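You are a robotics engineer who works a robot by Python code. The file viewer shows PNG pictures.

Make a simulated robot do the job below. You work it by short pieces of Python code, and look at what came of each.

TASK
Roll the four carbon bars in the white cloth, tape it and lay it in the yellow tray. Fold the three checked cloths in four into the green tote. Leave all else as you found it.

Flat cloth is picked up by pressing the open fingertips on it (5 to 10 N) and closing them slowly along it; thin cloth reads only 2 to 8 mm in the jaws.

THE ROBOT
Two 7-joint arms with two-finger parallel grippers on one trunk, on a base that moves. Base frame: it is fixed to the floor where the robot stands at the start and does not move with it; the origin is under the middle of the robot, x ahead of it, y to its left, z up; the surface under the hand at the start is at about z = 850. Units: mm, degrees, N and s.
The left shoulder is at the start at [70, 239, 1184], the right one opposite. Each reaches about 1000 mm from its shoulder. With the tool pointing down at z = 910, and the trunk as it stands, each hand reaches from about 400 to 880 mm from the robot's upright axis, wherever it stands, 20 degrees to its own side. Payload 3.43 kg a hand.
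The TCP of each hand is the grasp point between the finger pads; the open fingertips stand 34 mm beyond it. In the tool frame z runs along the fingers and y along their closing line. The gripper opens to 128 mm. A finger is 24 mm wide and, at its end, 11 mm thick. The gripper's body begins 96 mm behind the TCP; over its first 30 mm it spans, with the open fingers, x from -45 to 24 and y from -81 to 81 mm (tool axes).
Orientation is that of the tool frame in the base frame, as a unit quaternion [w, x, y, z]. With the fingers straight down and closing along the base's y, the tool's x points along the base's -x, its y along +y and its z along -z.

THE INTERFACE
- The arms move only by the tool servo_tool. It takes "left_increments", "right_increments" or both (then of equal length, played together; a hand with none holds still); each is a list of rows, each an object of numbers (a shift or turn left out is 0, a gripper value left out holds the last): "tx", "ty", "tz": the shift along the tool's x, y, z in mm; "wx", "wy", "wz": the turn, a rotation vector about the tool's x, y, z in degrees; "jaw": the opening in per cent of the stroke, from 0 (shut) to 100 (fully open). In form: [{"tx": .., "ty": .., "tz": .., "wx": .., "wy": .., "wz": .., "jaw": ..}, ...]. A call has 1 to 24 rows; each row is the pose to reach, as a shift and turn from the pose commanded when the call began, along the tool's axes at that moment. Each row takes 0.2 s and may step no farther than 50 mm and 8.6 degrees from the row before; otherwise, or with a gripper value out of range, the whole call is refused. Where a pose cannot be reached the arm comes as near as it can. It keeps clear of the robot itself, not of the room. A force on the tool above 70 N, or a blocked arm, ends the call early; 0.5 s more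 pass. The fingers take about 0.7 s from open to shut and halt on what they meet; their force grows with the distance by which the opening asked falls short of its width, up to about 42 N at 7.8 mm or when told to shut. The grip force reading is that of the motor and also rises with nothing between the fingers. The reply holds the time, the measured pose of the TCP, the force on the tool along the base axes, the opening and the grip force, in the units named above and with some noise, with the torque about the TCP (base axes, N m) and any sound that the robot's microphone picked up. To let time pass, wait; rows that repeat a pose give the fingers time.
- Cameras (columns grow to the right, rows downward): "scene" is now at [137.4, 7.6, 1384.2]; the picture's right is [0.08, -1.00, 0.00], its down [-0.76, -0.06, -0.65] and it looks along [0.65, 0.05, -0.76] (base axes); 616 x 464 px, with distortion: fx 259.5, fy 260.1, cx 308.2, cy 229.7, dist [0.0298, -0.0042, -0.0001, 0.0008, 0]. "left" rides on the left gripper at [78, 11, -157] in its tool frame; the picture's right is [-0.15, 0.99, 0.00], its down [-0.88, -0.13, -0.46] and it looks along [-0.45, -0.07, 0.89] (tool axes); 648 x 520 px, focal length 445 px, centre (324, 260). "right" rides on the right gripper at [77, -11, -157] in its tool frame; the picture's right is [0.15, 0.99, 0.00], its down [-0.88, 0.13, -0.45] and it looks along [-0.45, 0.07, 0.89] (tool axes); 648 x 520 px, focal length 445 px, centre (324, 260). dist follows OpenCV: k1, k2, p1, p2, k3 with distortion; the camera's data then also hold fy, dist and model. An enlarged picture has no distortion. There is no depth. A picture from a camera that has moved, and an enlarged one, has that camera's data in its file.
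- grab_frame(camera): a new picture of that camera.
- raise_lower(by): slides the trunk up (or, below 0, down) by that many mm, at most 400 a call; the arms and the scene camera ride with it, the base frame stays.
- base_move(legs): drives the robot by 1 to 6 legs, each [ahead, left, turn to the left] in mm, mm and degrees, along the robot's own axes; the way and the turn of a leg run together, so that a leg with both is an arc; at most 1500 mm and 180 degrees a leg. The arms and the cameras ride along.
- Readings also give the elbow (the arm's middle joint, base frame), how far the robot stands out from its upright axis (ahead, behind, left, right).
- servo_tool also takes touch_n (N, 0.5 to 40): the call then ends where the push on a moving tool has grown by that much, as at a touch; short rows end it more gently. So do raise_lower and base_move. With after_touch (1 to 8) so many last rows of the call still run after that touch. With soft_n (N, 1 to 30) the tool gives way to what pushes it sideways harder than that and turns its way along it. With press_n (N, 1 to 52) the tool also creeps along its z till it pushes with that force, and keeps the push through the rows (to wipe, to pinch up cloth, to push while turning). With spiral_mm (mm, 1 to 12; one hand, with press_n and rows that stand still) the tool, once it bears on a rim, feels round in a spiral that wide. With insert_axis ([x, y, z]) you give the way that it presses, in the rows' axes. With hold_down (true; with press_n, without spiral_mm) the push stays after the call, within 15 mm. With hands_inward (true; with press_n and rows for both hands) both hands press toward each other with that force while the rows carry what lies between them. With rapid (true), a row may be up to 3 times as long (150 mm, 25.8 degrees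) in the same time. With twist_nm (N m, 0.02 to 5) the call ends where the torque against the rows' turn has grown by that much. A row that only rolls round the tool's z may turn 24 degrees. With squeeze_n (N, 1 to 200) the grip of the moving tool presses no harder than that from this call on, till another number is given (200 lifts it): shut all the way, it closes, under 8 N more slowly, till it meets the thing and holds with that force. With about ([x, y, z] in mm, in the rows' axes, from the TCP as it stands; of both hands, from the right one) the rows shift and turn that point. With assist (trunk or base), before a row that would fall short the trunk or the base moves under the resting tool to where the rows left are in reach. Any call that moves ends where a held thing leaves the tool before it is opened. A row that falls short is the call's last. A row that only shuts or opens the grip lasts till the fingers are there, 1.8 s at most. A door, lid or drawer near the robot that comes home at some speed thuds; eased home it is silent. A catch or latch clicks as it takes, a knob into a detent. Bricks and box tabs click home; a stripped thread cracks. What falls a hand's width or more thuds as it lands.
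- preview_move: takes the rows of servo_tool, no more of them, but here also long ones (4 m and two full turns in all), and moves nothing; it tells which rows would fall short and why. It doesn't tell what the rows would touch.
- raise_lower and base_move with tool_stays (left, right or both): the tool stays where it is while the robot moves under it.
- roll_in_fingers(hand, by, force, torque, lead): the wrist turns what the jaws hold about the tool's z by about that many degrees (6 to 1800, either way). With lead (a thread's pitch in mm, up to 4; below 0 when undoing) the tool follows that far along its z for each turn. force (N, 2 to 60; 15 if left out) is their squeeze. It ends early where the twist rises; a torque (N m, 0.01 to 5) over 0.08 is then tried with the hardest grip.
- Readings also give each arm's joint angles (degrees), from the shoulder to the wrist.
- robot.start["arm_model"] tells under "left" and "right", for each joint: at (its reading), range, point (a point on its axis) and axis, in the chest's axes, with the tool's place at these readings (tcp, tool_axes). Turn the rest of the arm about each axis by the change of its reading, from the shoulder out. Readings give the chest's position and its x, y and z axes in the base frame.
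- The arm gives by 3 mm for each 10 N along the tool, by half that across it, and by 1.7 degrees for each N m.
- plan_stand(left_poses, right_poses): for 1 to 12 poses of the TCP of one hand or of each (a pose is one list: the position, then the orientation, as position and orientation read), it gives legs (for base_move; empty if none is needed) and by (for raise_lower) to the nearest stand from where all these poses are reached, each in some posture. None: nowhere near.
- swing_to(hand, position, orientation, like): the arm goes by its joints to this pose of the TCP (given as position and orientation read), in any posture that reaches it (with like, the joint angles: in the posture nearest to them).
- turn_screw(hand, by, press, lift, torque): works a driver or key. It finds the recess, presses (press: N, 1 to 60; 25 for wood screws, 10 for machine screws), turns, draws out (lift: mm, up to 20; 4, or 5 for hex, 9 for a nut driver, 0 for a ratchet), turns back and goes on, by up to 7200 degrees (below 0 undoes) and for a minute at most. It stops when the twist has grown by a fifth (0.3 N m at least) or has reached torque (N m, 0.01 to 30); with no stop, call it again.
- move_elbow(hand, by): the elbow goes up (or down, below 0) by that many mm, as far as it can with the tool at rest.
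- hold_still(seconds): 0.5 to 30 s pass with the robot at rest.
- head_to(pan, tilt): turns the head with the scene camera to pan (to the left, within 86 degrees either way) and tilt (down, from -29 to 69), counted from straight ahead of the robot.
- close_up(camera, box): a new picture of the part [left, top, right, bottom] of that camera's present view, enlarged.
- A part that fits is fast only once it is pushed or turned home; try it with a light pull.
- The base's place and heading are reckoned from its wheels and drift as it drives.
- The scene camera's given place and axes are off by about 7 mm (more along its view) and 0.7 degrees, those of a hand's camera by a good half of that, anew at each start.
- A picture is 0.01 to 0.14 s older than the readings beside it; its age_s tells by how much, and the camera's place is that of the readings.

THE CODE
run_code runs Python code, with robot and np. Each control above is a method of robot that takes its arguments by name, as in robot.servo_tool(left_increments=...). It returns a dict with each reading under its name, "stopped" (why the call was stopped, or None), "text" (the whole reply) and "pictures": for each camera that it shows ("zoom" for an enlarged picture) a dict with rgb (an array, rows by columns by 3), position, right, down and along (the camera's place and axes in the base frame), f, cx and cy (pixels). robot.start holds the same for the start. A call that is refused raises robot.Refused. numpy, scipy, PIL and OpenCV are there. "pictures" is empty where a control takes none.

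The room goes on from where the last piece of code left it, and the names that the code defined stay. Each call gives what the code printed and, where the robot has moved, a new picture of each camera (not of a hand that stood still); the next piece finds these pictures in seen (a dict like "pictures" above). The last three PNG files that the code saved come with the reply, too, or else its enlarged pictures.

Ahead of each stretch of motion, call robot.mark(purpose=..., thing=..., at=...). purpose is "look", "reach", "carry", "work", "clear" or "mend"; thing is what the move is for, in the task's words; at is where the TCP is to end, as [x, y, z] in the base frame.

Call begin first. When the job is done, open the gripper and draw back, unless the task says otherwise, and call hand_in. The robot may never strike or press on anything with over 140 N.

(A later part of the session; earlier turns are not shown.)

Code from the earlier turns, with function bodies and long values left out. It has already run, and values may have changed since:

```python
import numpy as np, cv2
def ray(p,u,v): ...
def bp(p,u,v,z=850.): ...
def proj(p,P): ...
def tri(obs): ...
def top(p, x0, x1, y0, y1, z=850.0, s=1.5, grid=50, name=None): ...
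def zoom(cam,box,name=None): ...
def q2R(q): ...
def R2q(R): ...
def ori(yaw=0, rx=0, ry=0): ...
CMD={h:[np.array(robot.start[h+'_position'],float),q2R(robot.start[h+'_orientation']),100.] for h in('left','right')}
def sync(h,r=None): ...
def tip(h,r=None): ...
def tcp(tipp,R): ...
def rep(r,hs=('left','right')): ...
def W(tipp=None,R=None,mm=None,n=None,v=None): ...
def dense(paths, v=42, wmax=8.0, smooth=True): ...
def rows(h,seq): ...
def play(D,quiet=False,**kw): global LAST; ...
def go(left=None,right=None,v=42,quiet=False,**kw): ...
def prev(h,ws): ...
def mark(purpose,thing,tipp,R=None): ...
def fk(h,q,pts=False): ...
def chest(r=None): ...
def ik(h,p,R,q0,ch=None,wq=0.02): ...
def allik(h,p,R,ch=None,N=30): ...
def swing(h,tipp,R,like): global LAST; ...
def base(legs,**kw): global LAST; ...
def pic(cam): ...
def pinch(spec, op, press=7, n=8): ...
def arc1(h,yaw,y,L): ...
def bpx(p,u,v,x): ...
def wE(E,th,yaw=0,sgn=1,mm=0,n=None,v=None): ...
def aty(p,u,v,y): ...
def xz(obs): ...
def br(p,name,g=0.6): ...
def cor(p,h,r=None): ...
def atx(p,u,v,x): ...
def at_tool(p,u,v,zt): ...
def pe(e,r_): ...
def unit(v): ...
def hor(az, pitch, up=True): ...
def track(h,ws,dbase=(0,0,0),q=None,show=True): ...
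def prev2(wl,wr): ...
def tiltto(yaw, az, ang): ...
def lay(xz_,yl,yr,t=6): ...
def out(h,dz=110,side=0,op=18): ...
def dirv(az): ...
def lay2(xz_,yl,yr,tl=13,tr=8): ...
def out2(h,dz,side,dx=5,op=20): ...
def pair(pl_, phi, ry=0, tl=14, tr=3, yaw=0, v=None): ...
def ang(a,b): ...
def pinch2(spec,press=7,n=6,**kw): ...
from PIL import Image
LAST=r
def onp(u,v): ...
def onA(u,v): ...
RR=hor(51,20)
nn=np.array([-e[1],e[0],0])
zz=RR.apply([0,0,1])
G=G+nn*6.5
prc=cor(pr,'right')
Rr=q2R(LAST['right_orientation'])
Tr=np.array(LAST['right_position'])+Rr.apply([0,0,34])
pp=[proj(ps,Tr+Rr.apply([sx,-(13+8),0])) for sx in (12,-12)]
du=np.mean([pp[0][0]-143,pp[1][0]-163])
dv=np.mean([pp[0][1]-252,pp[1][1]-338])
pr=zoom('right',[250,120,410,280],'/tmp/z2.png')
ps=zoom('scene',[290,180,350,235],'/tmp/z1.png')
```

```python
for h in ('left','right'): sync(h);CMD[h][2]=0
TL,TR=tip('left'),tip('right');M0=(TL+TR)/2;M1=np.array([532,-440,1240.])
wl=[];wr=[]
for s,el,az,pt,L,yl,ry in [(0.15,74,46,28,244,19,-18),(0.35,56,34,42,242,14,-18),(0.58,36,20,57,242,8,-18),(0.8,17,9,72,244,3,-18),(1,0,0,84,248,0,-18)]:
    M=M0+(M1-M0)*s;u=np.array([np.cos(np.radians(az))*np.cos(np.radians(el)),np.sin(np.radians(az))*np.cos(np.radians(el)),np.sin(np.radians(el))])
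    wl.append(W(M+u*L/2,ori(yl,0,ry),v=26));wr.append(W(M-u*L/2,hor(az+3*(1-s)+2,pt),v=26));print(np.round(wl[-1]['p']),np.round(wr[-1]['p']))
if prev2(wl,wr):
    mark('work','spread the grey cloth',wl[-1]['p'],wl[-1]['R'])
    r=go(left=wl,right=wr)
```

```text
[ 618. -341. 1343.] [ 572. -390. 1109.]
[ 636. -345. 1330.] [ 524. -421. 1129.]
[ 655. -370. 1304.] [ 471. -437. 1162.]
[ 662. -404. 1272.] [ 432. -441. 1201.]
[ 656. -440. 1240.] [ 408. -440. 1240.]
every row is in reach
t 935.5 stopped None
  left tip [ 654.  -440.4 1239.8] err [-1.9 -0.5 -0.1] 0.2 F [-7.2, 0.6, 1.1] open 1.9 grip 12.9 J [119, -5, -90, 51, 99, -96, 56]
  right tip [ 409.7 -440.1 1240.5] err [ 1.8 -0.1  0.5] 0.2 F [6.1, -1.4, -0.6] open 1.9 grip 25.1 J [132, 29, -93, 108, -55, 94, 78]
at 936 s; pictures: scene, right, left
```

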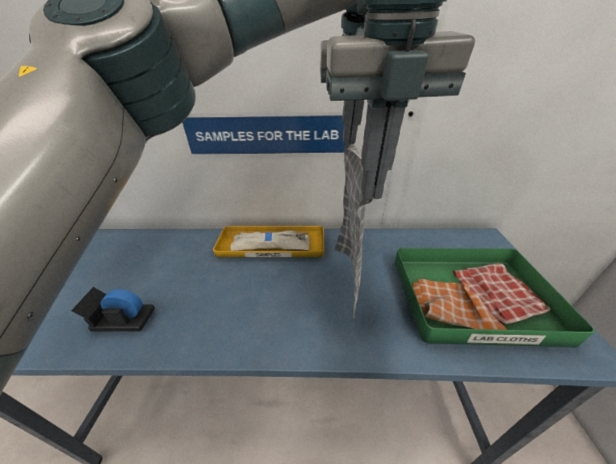

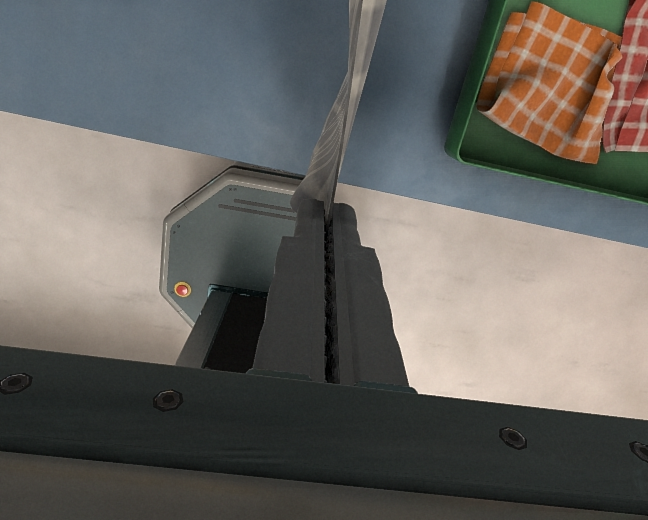

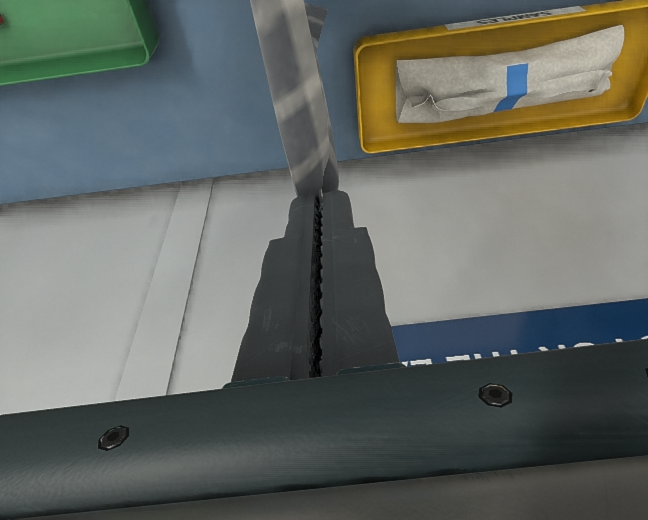

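```python
ps=zoom('scene',[280,120,430,340],'/tmp/z1.png')
pl=pic('left');Image.fromarray(pl['rgb']).save('/tmp/z2.png')
pr=pic('right');Image.fromarray(pr['rgb']).save('/tmp/z3.png')
```

```text
at 938 s; pictures: z1.png, z2.png, z3.png
```

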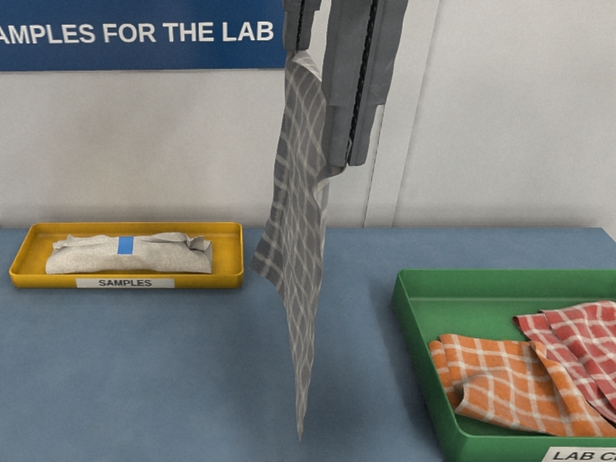

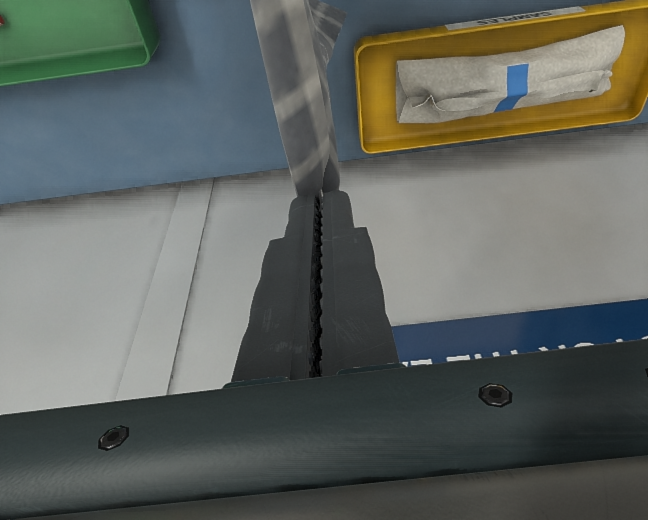

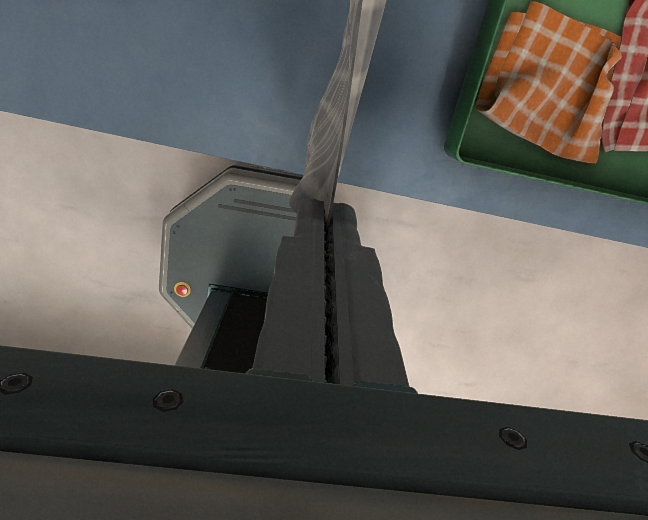

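```python
pts=[(-462,1205,10),(-472,1180,12),(-462,1148,9),(-398,1085,3),(-298,1015,0),(-160,962,0)]
wl=[W([653+dx,y,z],ori(0,0,ry),v=27) for (y,z,dx),ry in zip(pts,[-18,-18,-17,-13,-8,-4])]
wr=[W([413+dx,y,z],hor(2,84),v=27) for (y,z,dx) in pts]
if prev2(wl,wr):
    mark('work','lay out the grey cloth',wl[-1]['p'],wl[-1]['R'])
    r=go(left=wl,right=wr)
ps=zoom('scene',[170,210,400,375],'/tmp/z1.png')
top(ps,350,720,-500,-140,z=853,s=2,name='/tmp/z2.png');
```

```text
every row is in reach
t 944.3 stopped None
  left tip [ 652.  -158.9  961.9] err [-1.   1.2 -0.1] 0.1 F [-2.2, 0.4, 0.0] open 1.9 grip 13.3 J [98, 30, -98, 81, 94, -84, 51]
  right tip [ 412.8 -159.6  961.3] err [-0.1  0.5 -0.7] 0.3 F [0.9, -1.1, -0.2] open 1.9 grip 25.2 J [110, -9, -105, 95, -78, 72, 99]
at 944 s; pictures: scene, right, left, z1.png, z2.png
```

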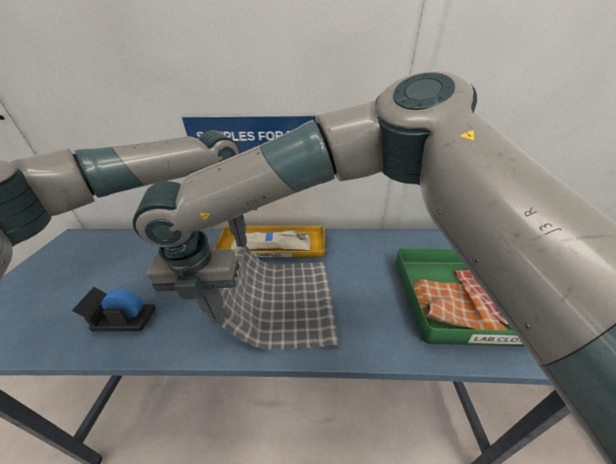

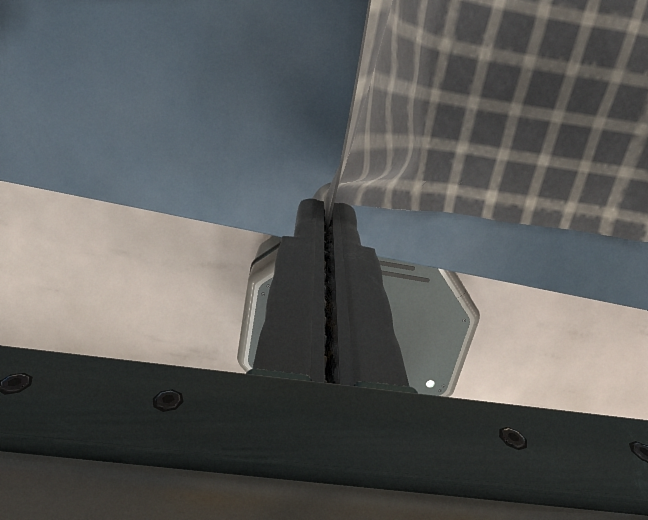

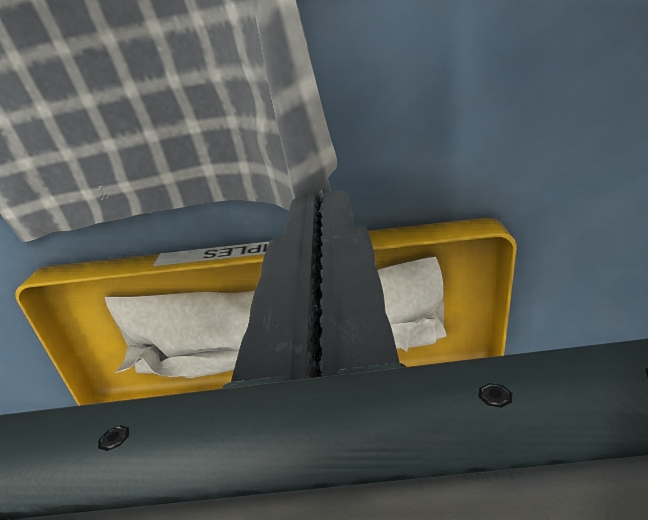

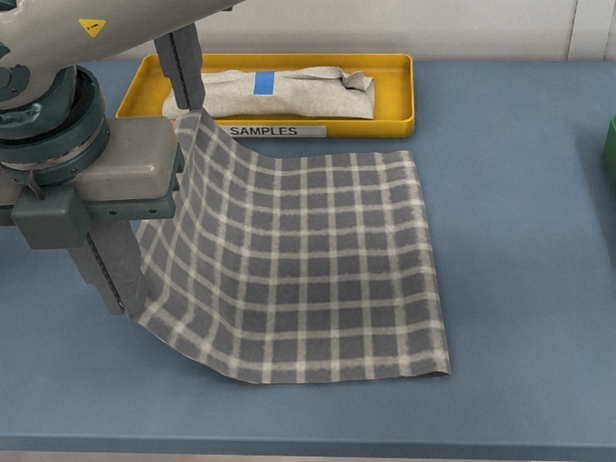

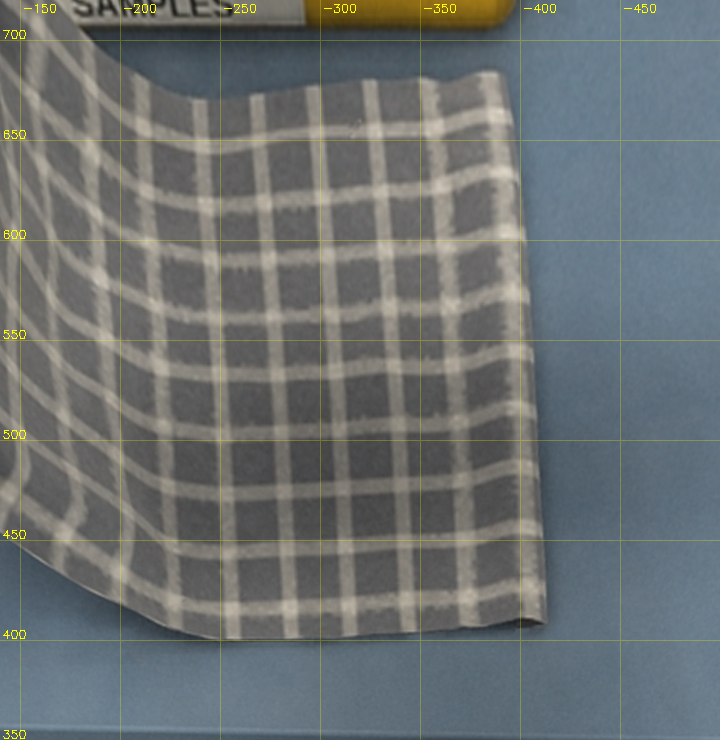

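```python
ps=zoom('scene',[310,325,352,358],'/tmp/z1.png')
ps2=zoom('scene',[300,252,340,282],'/tmp/z2.png')
pl=zoom('left',[0,150,140,260],'/tmp/z3.png')
```

```text
at 944 s; pictures: z1.png, z2.png, z3.png
```

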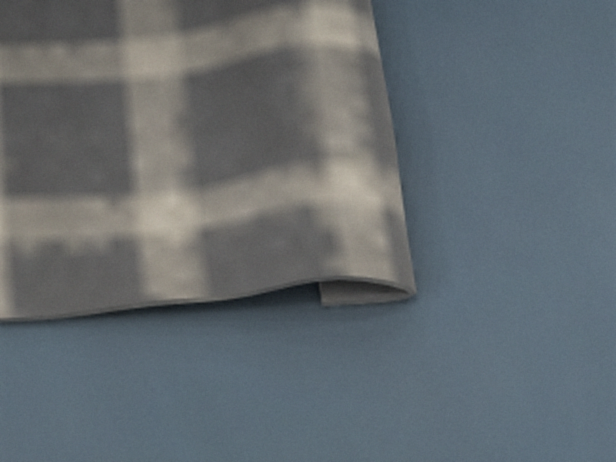

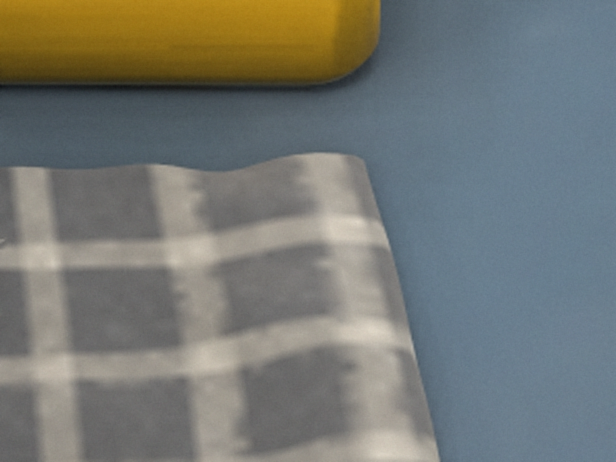

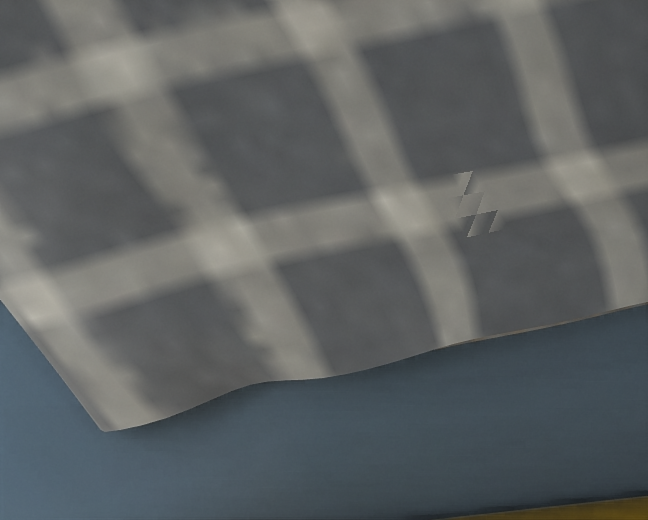

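```python
wl=[W([653,-98,948],ori(0,0,-4),v=16)];wr=[W([413,-98,948],hor(2,84),v=16)]
if prev2(wl,wr):
    mark('work','lay out the grey cloth',wl[-1]['p'],wl[-1]['R'])
    r=go(left=wl,right=wr)
ps=zoom('scene',[170,210,400,375],'/tmp/z1.png')
top(ps,350,720,-450,-90,z=853,s=2,name='/tmp/z2.png');
ps2=zoom('scene',[285,320,345,365],'/tmp/z3.png')
```

```text
every row is in reach
t 945.8 stopped None
  left tip [652.1 -97.3 947.5] err [-0.9  0.8 -0.5] 0.1 F [-2.6, 0.1, 0.7] open 1.9 grip 13.1 J [98, 36, -99, 82, 94, -83, 46]
  right tip [413.  -98.1 947.5] err [ 0.1  0.  -0.5] 0.3 F [1.2, -0.4, -0.4] open 1.9 grip 23.9 J [107, -18, -104, 84, -77, 74, 96]
at 946 s; pictures: scene, right, left, z1.png, z2.png, z3.png
```

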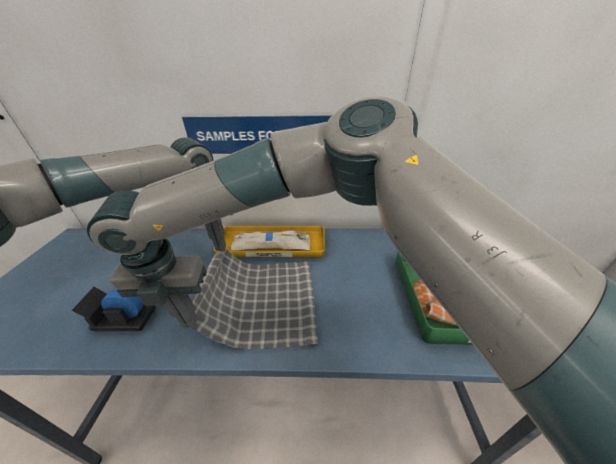

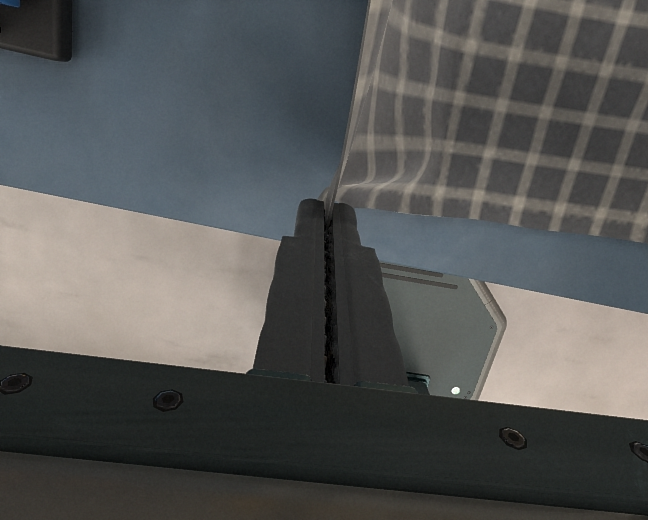

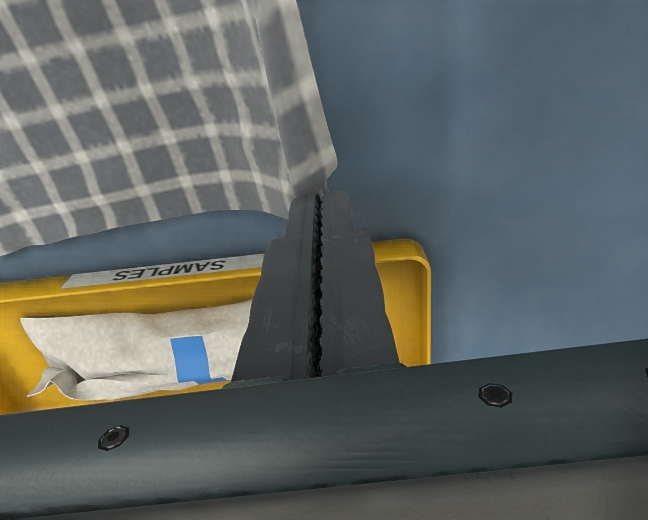

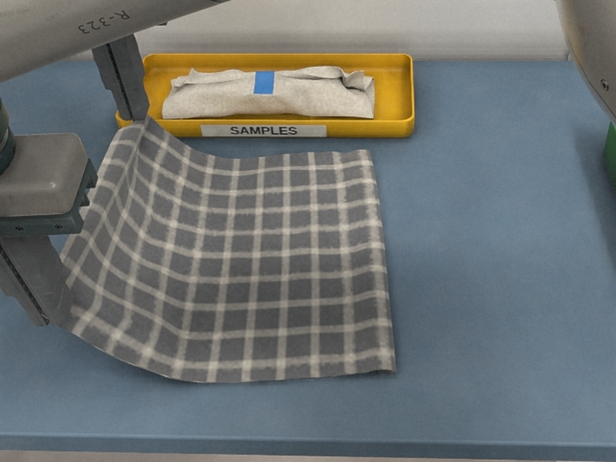

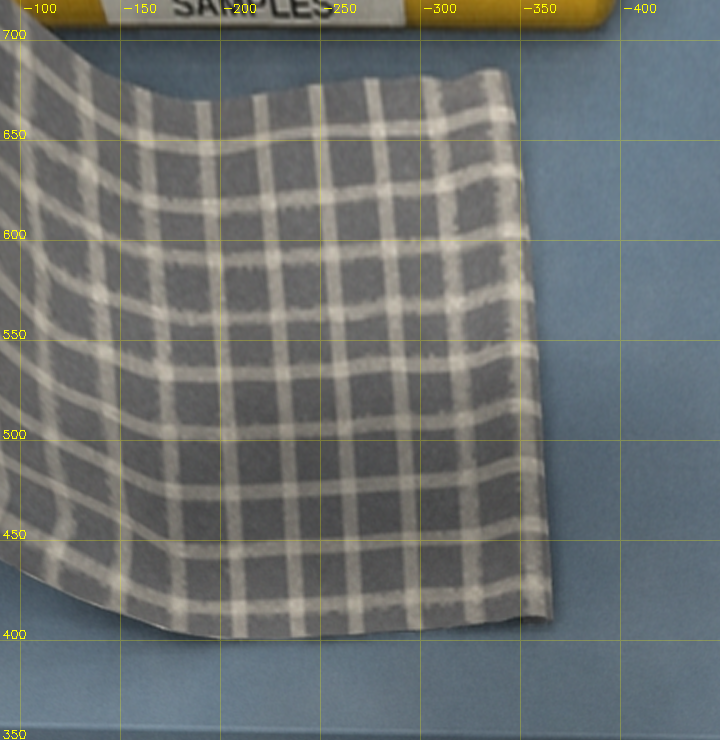

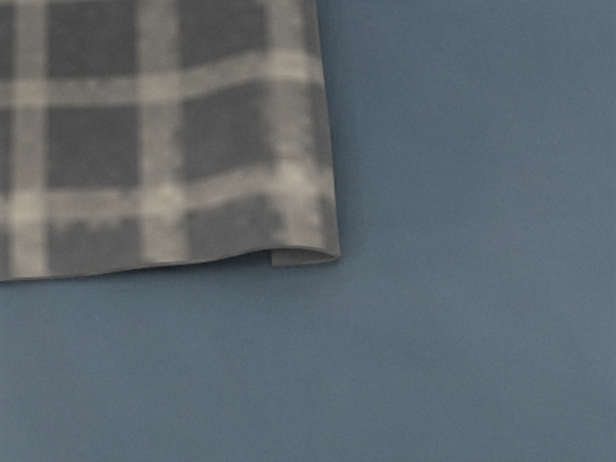

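```python
pts=[(-150,966,0.15),(-213,962,0.4),(-267,927,0.68),(-302,892,0.9),(-319,869,1.0)]
wr=[W([413+11*s,y,z],tiltto(-178+2*s,90*min(1,s*2+0.3) if s<0.35 else 88,6+36*s),v=24 if s<1 else 14) for y,z,s in pts]
wl=[W([652.5+10*s,y+22*s,z-1*s],ori(4*s,36*s,-5),v=24 if s<1 else 14) for y,z,s in pts]
print([round(np.linalg.norm(a['p']-b['p'])) for a,b in zip(wl,wr)])
if prev2(wl,wr):
    mark('work','fold the grey cloth in half',wl[-1]['p'],wl[-1]['R'])
    r=go(left=wl,right=wr)
ps=zoom('scene',[200,210,400,375],'/tmp/z1.png')
plf=cor(pic('left'),'left');prf=cor(pic('right'),'right')
top(plf,380,720,-420,-150,z=853,s=2,name='/tmp/z2.png');top(prf,380,720,-420,-150,z=853,s=2,name='/tmp/z3.png');
```

```text
[239, 239, 239, 239, 240]
every row is in reach
t 950.2 stopped None
  left tip [ 661.9 -296.7  867.2] err [-0.5  0.3 -0.8] 0.2 F [-2.5, -1.9, 0.4] open 1.9 grip 12.9 J [90, -10, -116, 47, 84, -99, 60]
  right tip [ 424.  -321.   869.8] err [ 0.1 -1.8  1. ] 0.6 F [2.1, -0.2, -1.0] open 1.9 grip 25.4 J [87, 37, -107, 122, -101, 34, 82]
at 950 s; pictures: scene, right, left, z1.png, z2.png, z3.png
```

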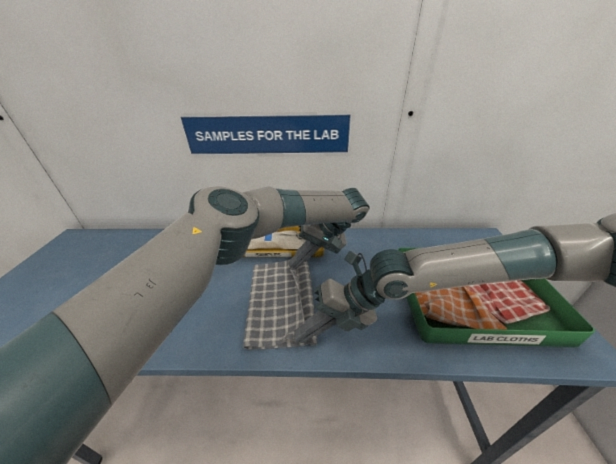

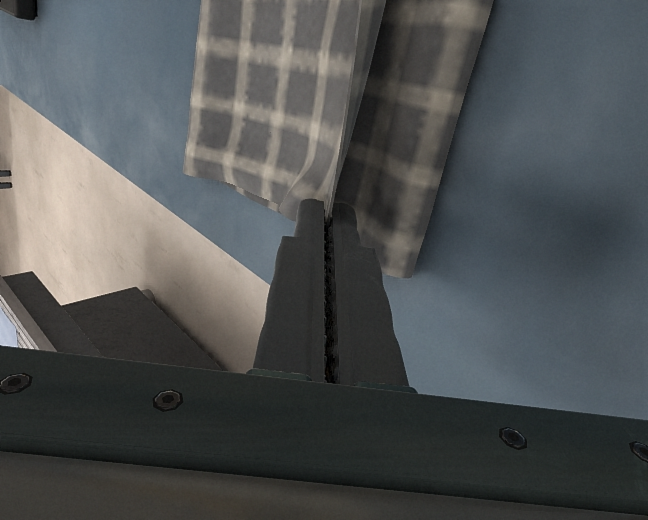

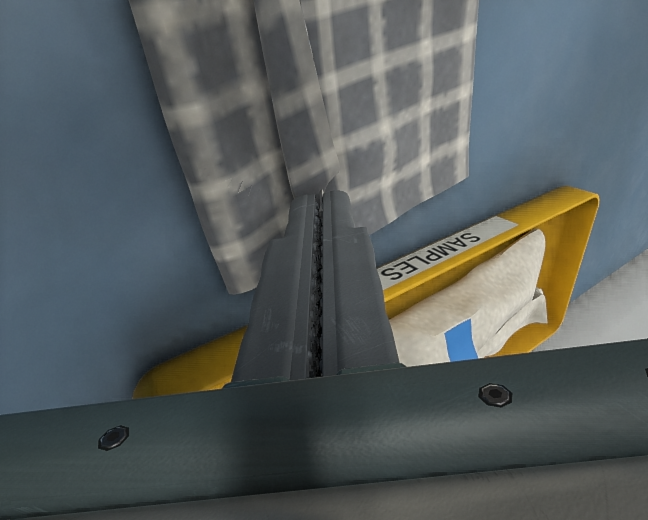

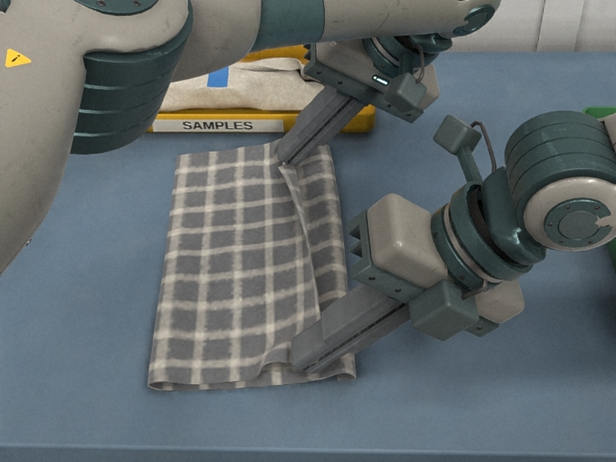

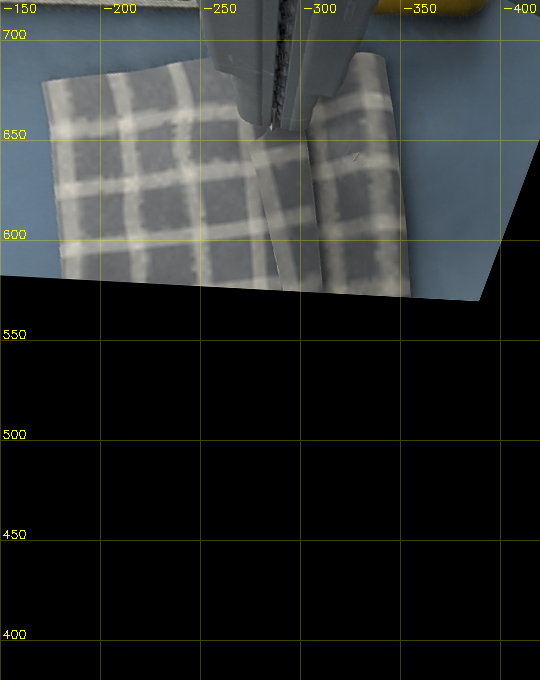

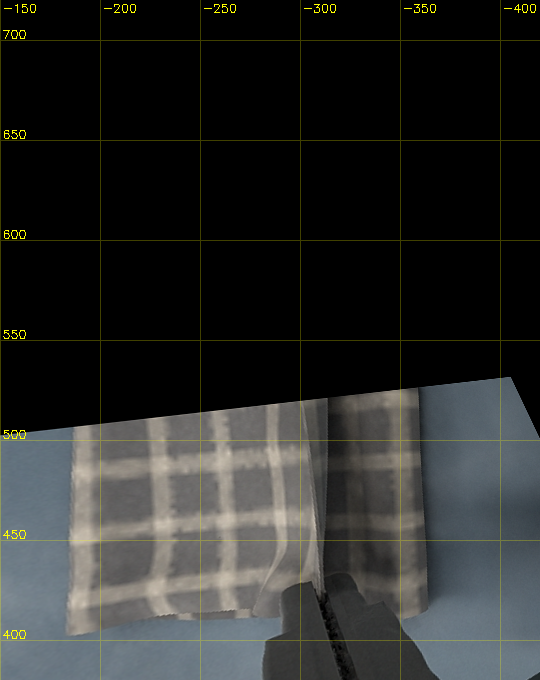

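```python
Rl,Rr_=CMD['left'][1],CMD['right'][1];zl_=Rl.apply([0,0,1]);zr_=Rr_.apply([0,0,1])
pl0=np.array([662.5,-295,868.]);pr0=np.array([424,-315.5,869.])
wl=[W(pl0,Rl,20,n=4),W(pl0-zl_*38+[0,0,2],Rl,22,n=4),W([650,-300,935],ori(0,24,-6),30),W([590,-200,935],ori(-45,-5,0),44),W([548,-190,905],tiltto(-86,274,15),50)]
wr=[W(pr0,Rr_,20,n=4),W(pr0-zr_*38+[0,0,2],Rr_,22,n=4),W([432,-362,925],tiltto(-165,90,30),30),W([490,-375,925],tiltto(-125,90,14),42),W([548,-362,900],ori(-86),46)]
if prev2(wl,wr):
    mark('clear','grey cloth',wl[2]['p'],wl[2]['R'])
    r=go(left=wl[:3],right=wr[:3],quiet=True)
    mark('reach','grey cloth, middle line',[548,-205,856],wl[-1]['R'])
    r=go(left=wl[3:],right=wr[3:])
ps=zoom('scene',[200,230,380,375],'/tmp/z1.png')
plf=cor(pic('left'),'left');prf=cor(pic('right'),'right')
top(plf,380,720,-420,-150,z=855,s=2,name='/tmp/z2.png');top(prf,380,720,-420,-150,z=855,s=2,name='/tmp/z3.png');
```

```text
every row is in reach
t 958.2 stopped None
  left tip [ 547.6 -190.1  904.8] err [-0.2  0.1 -0.2] 0.5 F [-0.9, 1.1, 0.6] open 51.1 grip 0.0 J [90, 42, -94, 102, 96, -72, -27]
  right tip [ 548.  -362.8  899.9] err [ 0.1 -0.8 -0.1] 0.3 F [-0.5, -0.2, -0.1] open 46.6 grip 0.1 J [100, 15, -108, 92, -81, 75, -20]
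at 958 s; pictures: scene, right, left, z1.png, z2.png, z3.png
```

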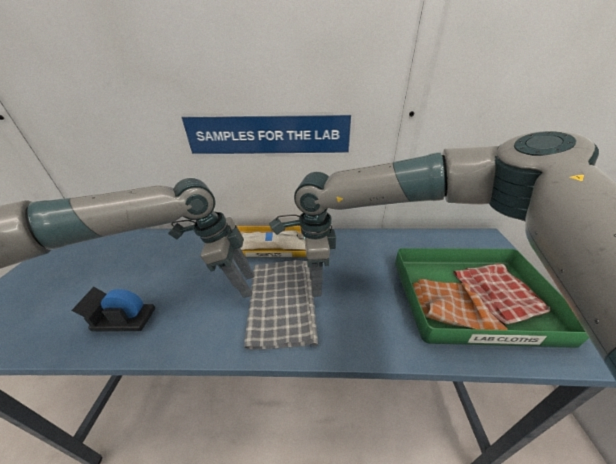

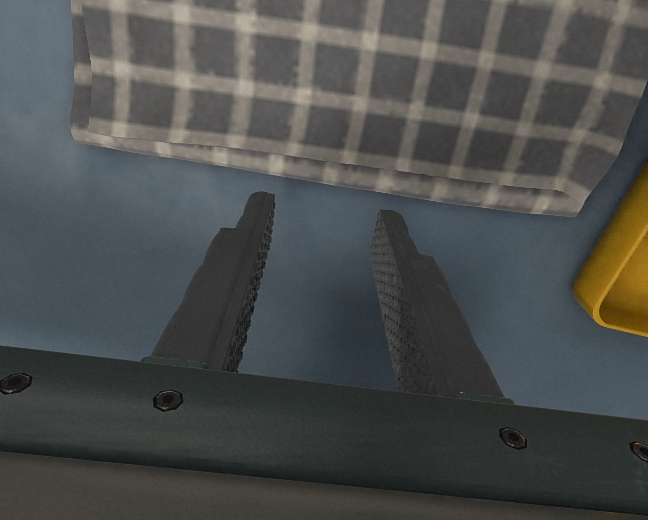

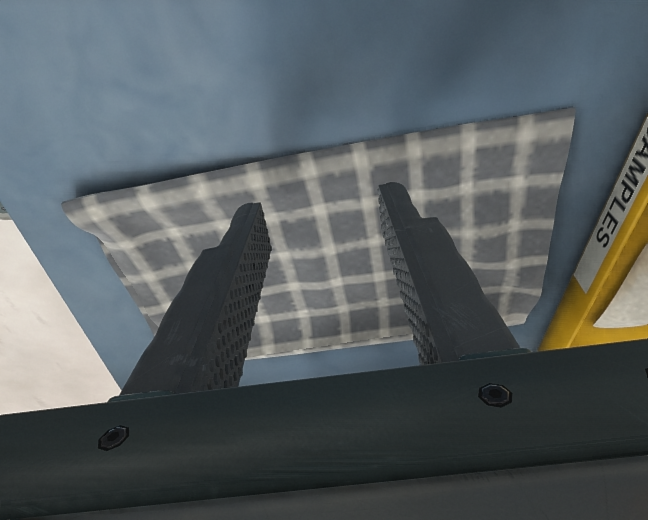

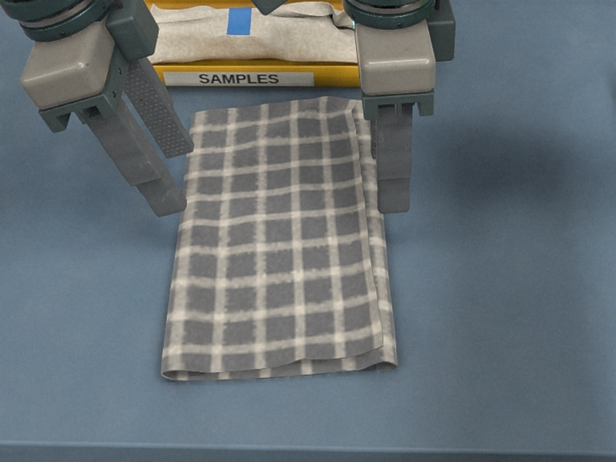

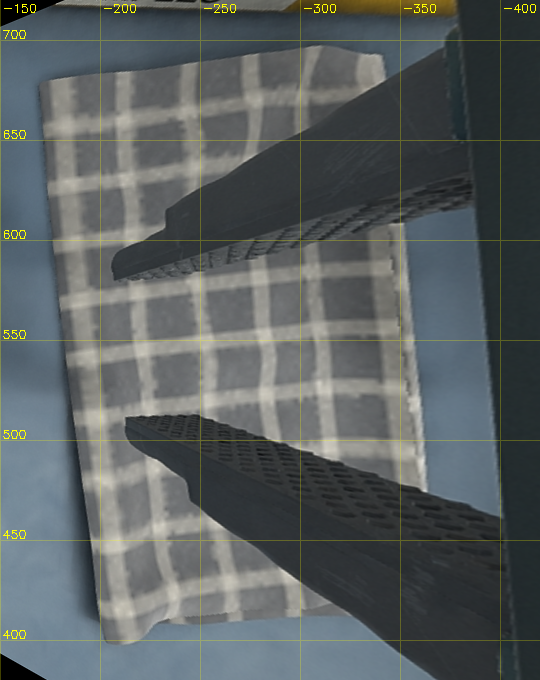

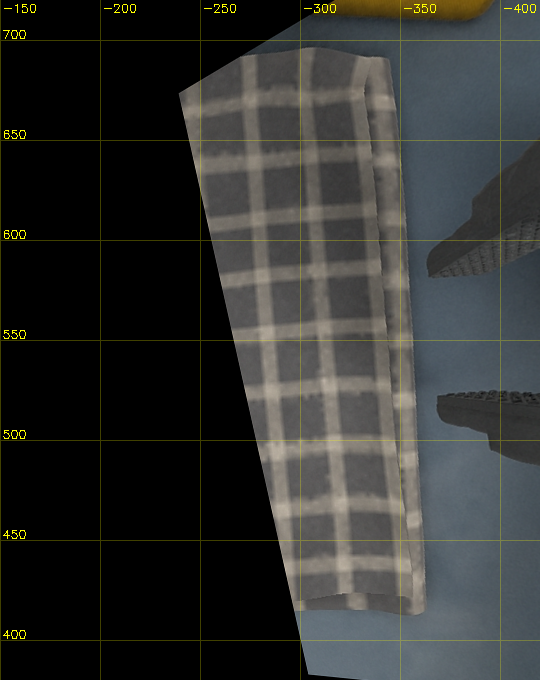

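```python
RLq=tiltto(-86,274,14);RRq=ori(-86.3)
wl=[W([542,-201,876],RLq,50,n=2),W([541.5,-203,857],RLq,n=3)]
wr=[W([552,-356.5,874],RRq,46,n=2),W([552,-356.5,855.5],RRq,n=3)]
if prev2(wl,wr):
    mark('reach','grey cloth, middle line',[541.5,-203,856],RLq)
    r=go(left=wl,right=wr)
pl=zoom('left',[160,80,480,320],'/tmp/z2.png');pr=zoom('right',[160,80,480,320],'/tmp/z3.png')
```

```text
every row is in reach
t 960.6 stopped None
  left tip [ 540.3 -203.6  856.5] err [-1.2 -0.5 -0.5] 0.3 F [-0.7, 1.4, 0.8] open 50.0 grip 0.0 J [86, 40, -96, 103, 90, -69, -24]
  right tip [ 551.6 -357.1  855.2] err [-0.4 -0.5 -0.3] 0.3 F [0.5, -0.6, 0.6] open 43.7 grip 0.0 J [96, 14, -110, 90, -84, 71, -20]
at 961 s; pictures: scene, right, left, z2.png, z3.png
```

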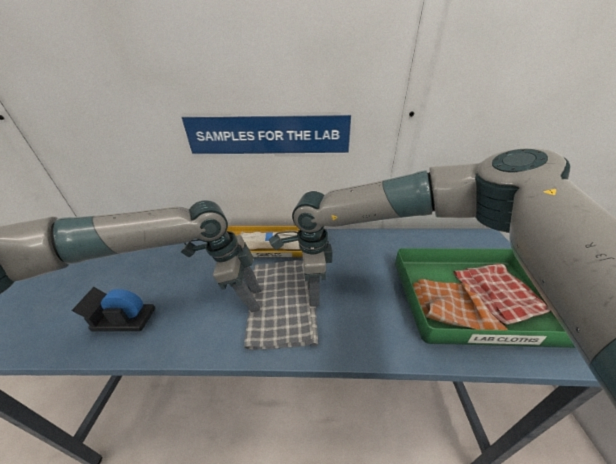

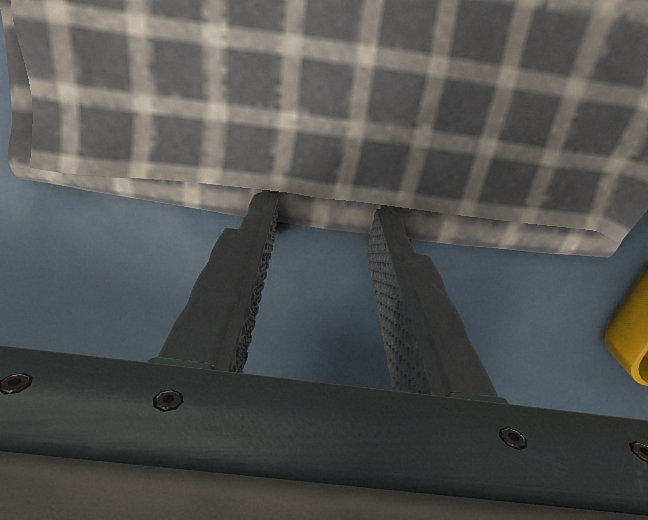

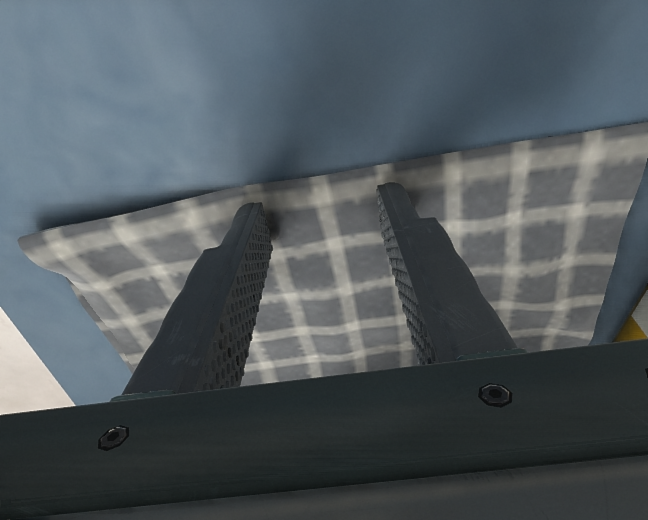

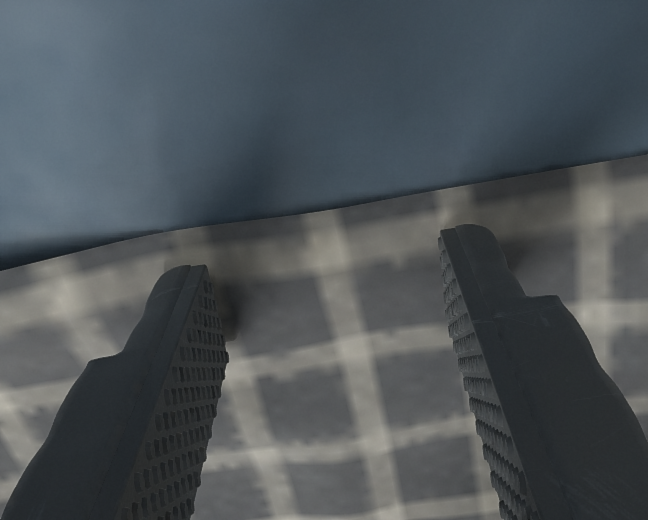

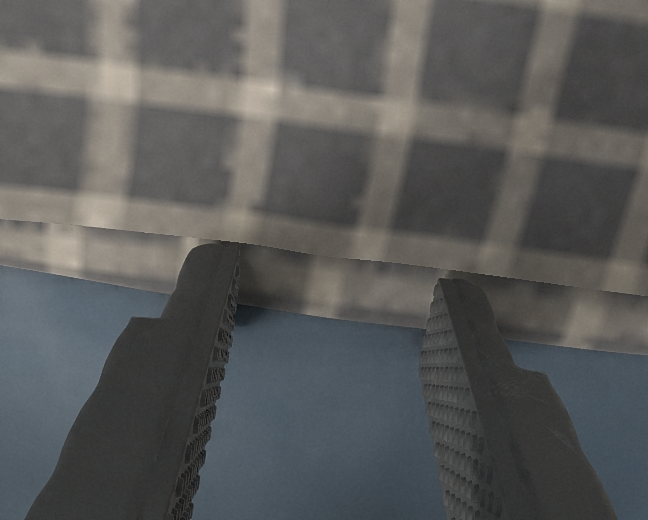

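```python
r=pinch2({'left':[0,0,0],'right':[0,-0.5,0]},press=8,n=7)
if r['stopped'] or max(r['left_opening'],r['right_opening'])>6:
    for h in ('left','right'): CMD[h][2]=0
    r=go(left=[W(n=3)],right=[W(n=3)])
pl=zoom('left',[160,80,480,320],'/tmp/z2.png');pr=zoom('right',[160,80,480,320],'/tmp/z3.png')
ps=zoom('scene',[220,250,350,360],'/tmp/z1.png')
```

```text
t 970.8 stopped None
  left tip [ 541.1 -205.4  854.6] err [-0.4 -2.3 -2.4] 0.3 F [-1.0, 0.9, 8.0] open 10.0 grip 12.2 J [85, 40, -96, 102, 90, -69, -24]
  right tip [ 552.  -357.   852.8] err [ 0.  -0.1 -2.7] 0.3 F [1.8, 0.0, 7.4] open 4.4 grip 14.1 J [96, 14, -110, 89, -84, 71, -20]
t 971.5 stopped None
  left tip [ 541.1 -205.4  854.6] err [0. 0. 0.] 0.0 F [-1.2, 0.9, 8.2] open 10.0 grip 12.2 J [85, 40, -96, 102, 90, -69, -24]
  right tip [ 552.  -357.   852.8] err [0. 0. 0.] 0.0 F [2.1, -0.3, 7.2] open 4.4 grip 14.3 J [96, 14, -110, 89, -84, 71, -20]
at 972 s; pictures: scene, right, left, z2.png, z3.png, z1.png
```

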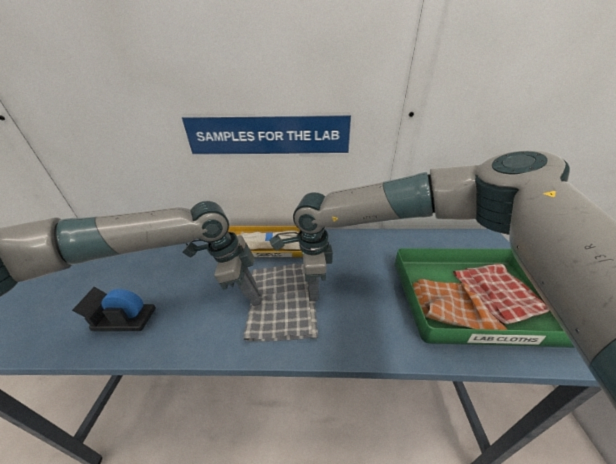

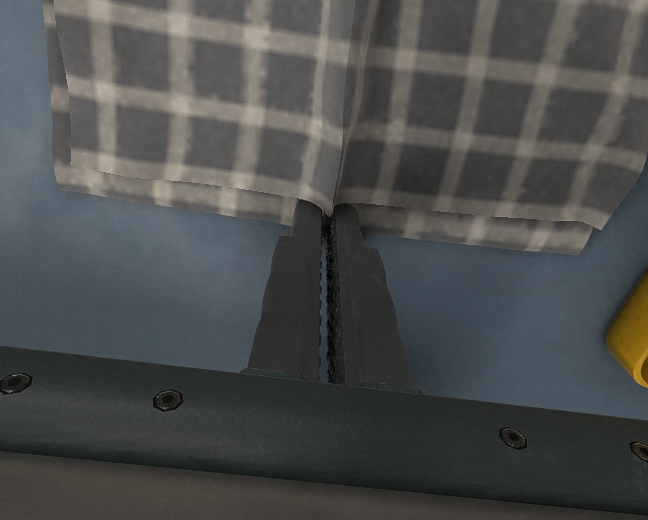

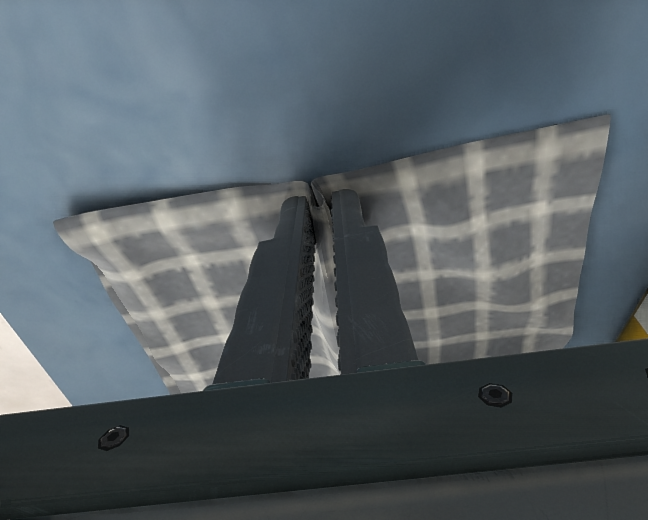

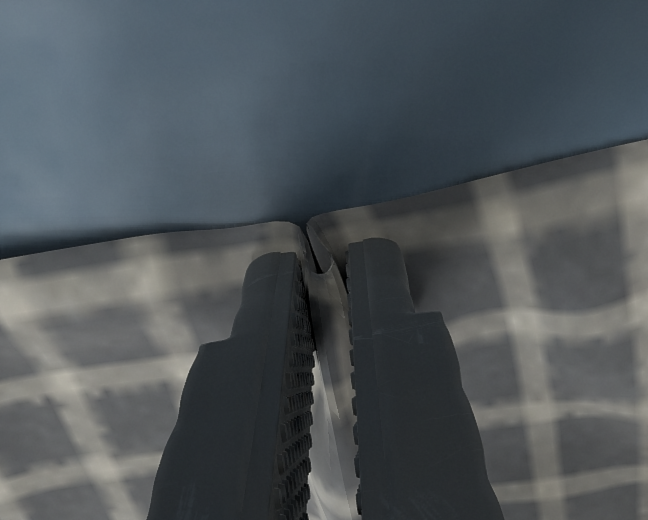

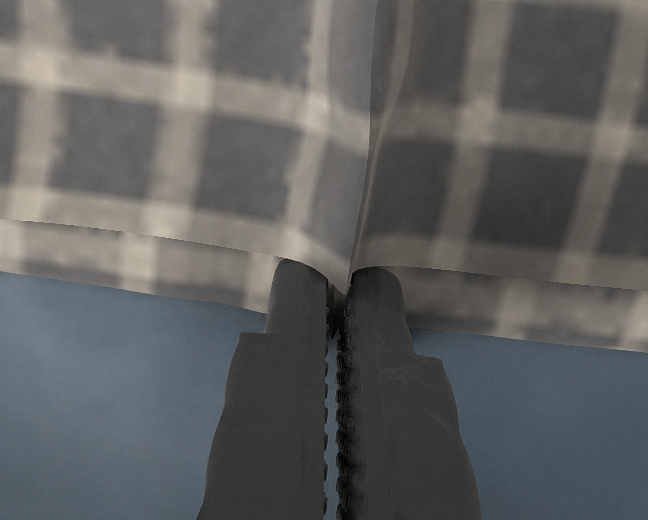

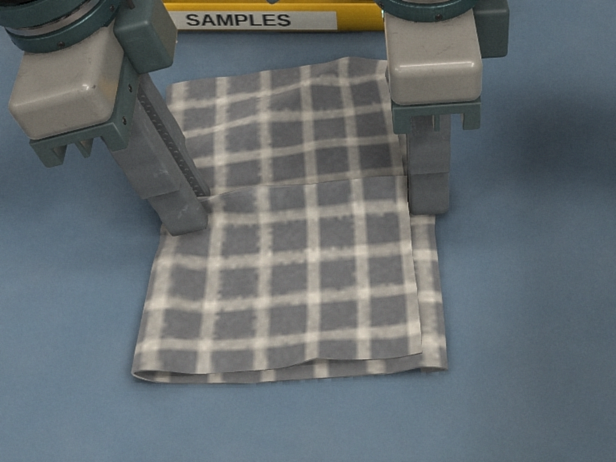

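```python
for h in ('left','right'): CMD[h][2]=0
mark('work','fold the grey cloth in four',[546,-205,885],RLq)
r=go(left=[W([541.3,-204.5,860],RLq,n=3),W([542,-204.5,885],RLq,n=3)],right=[W([552,-357,858.5],RRq,n=3),W([551,-357,883],RRq,n=3)])
pl=zoom('left',[160,80,480,320],'/tmp/z2.png');pr=zoom('right',[160,80,480,320],'/tmp/z3.png')
```

```text
t 973.3 stopped None
  left tip [ 541.  -204.1  881. ] err [-0.9  0.2 -4. ] 0.3 F [-0.8, 0.9, -0.2] open 9.6 grip 12.3 J [88, 40, -94, 103, 92, -72, -24]
  right tip [ 550.3 -357.4  878.8] err [-0.7 -0.3 -4.2] 0.3 F [0.1, -1.0, 0.5] open 4.4 grip 14.0 J [98, 14, -109, 90, -82, 73, -20]
at 973 s; pictures: scene, right, left, z2.png, z3.png
```

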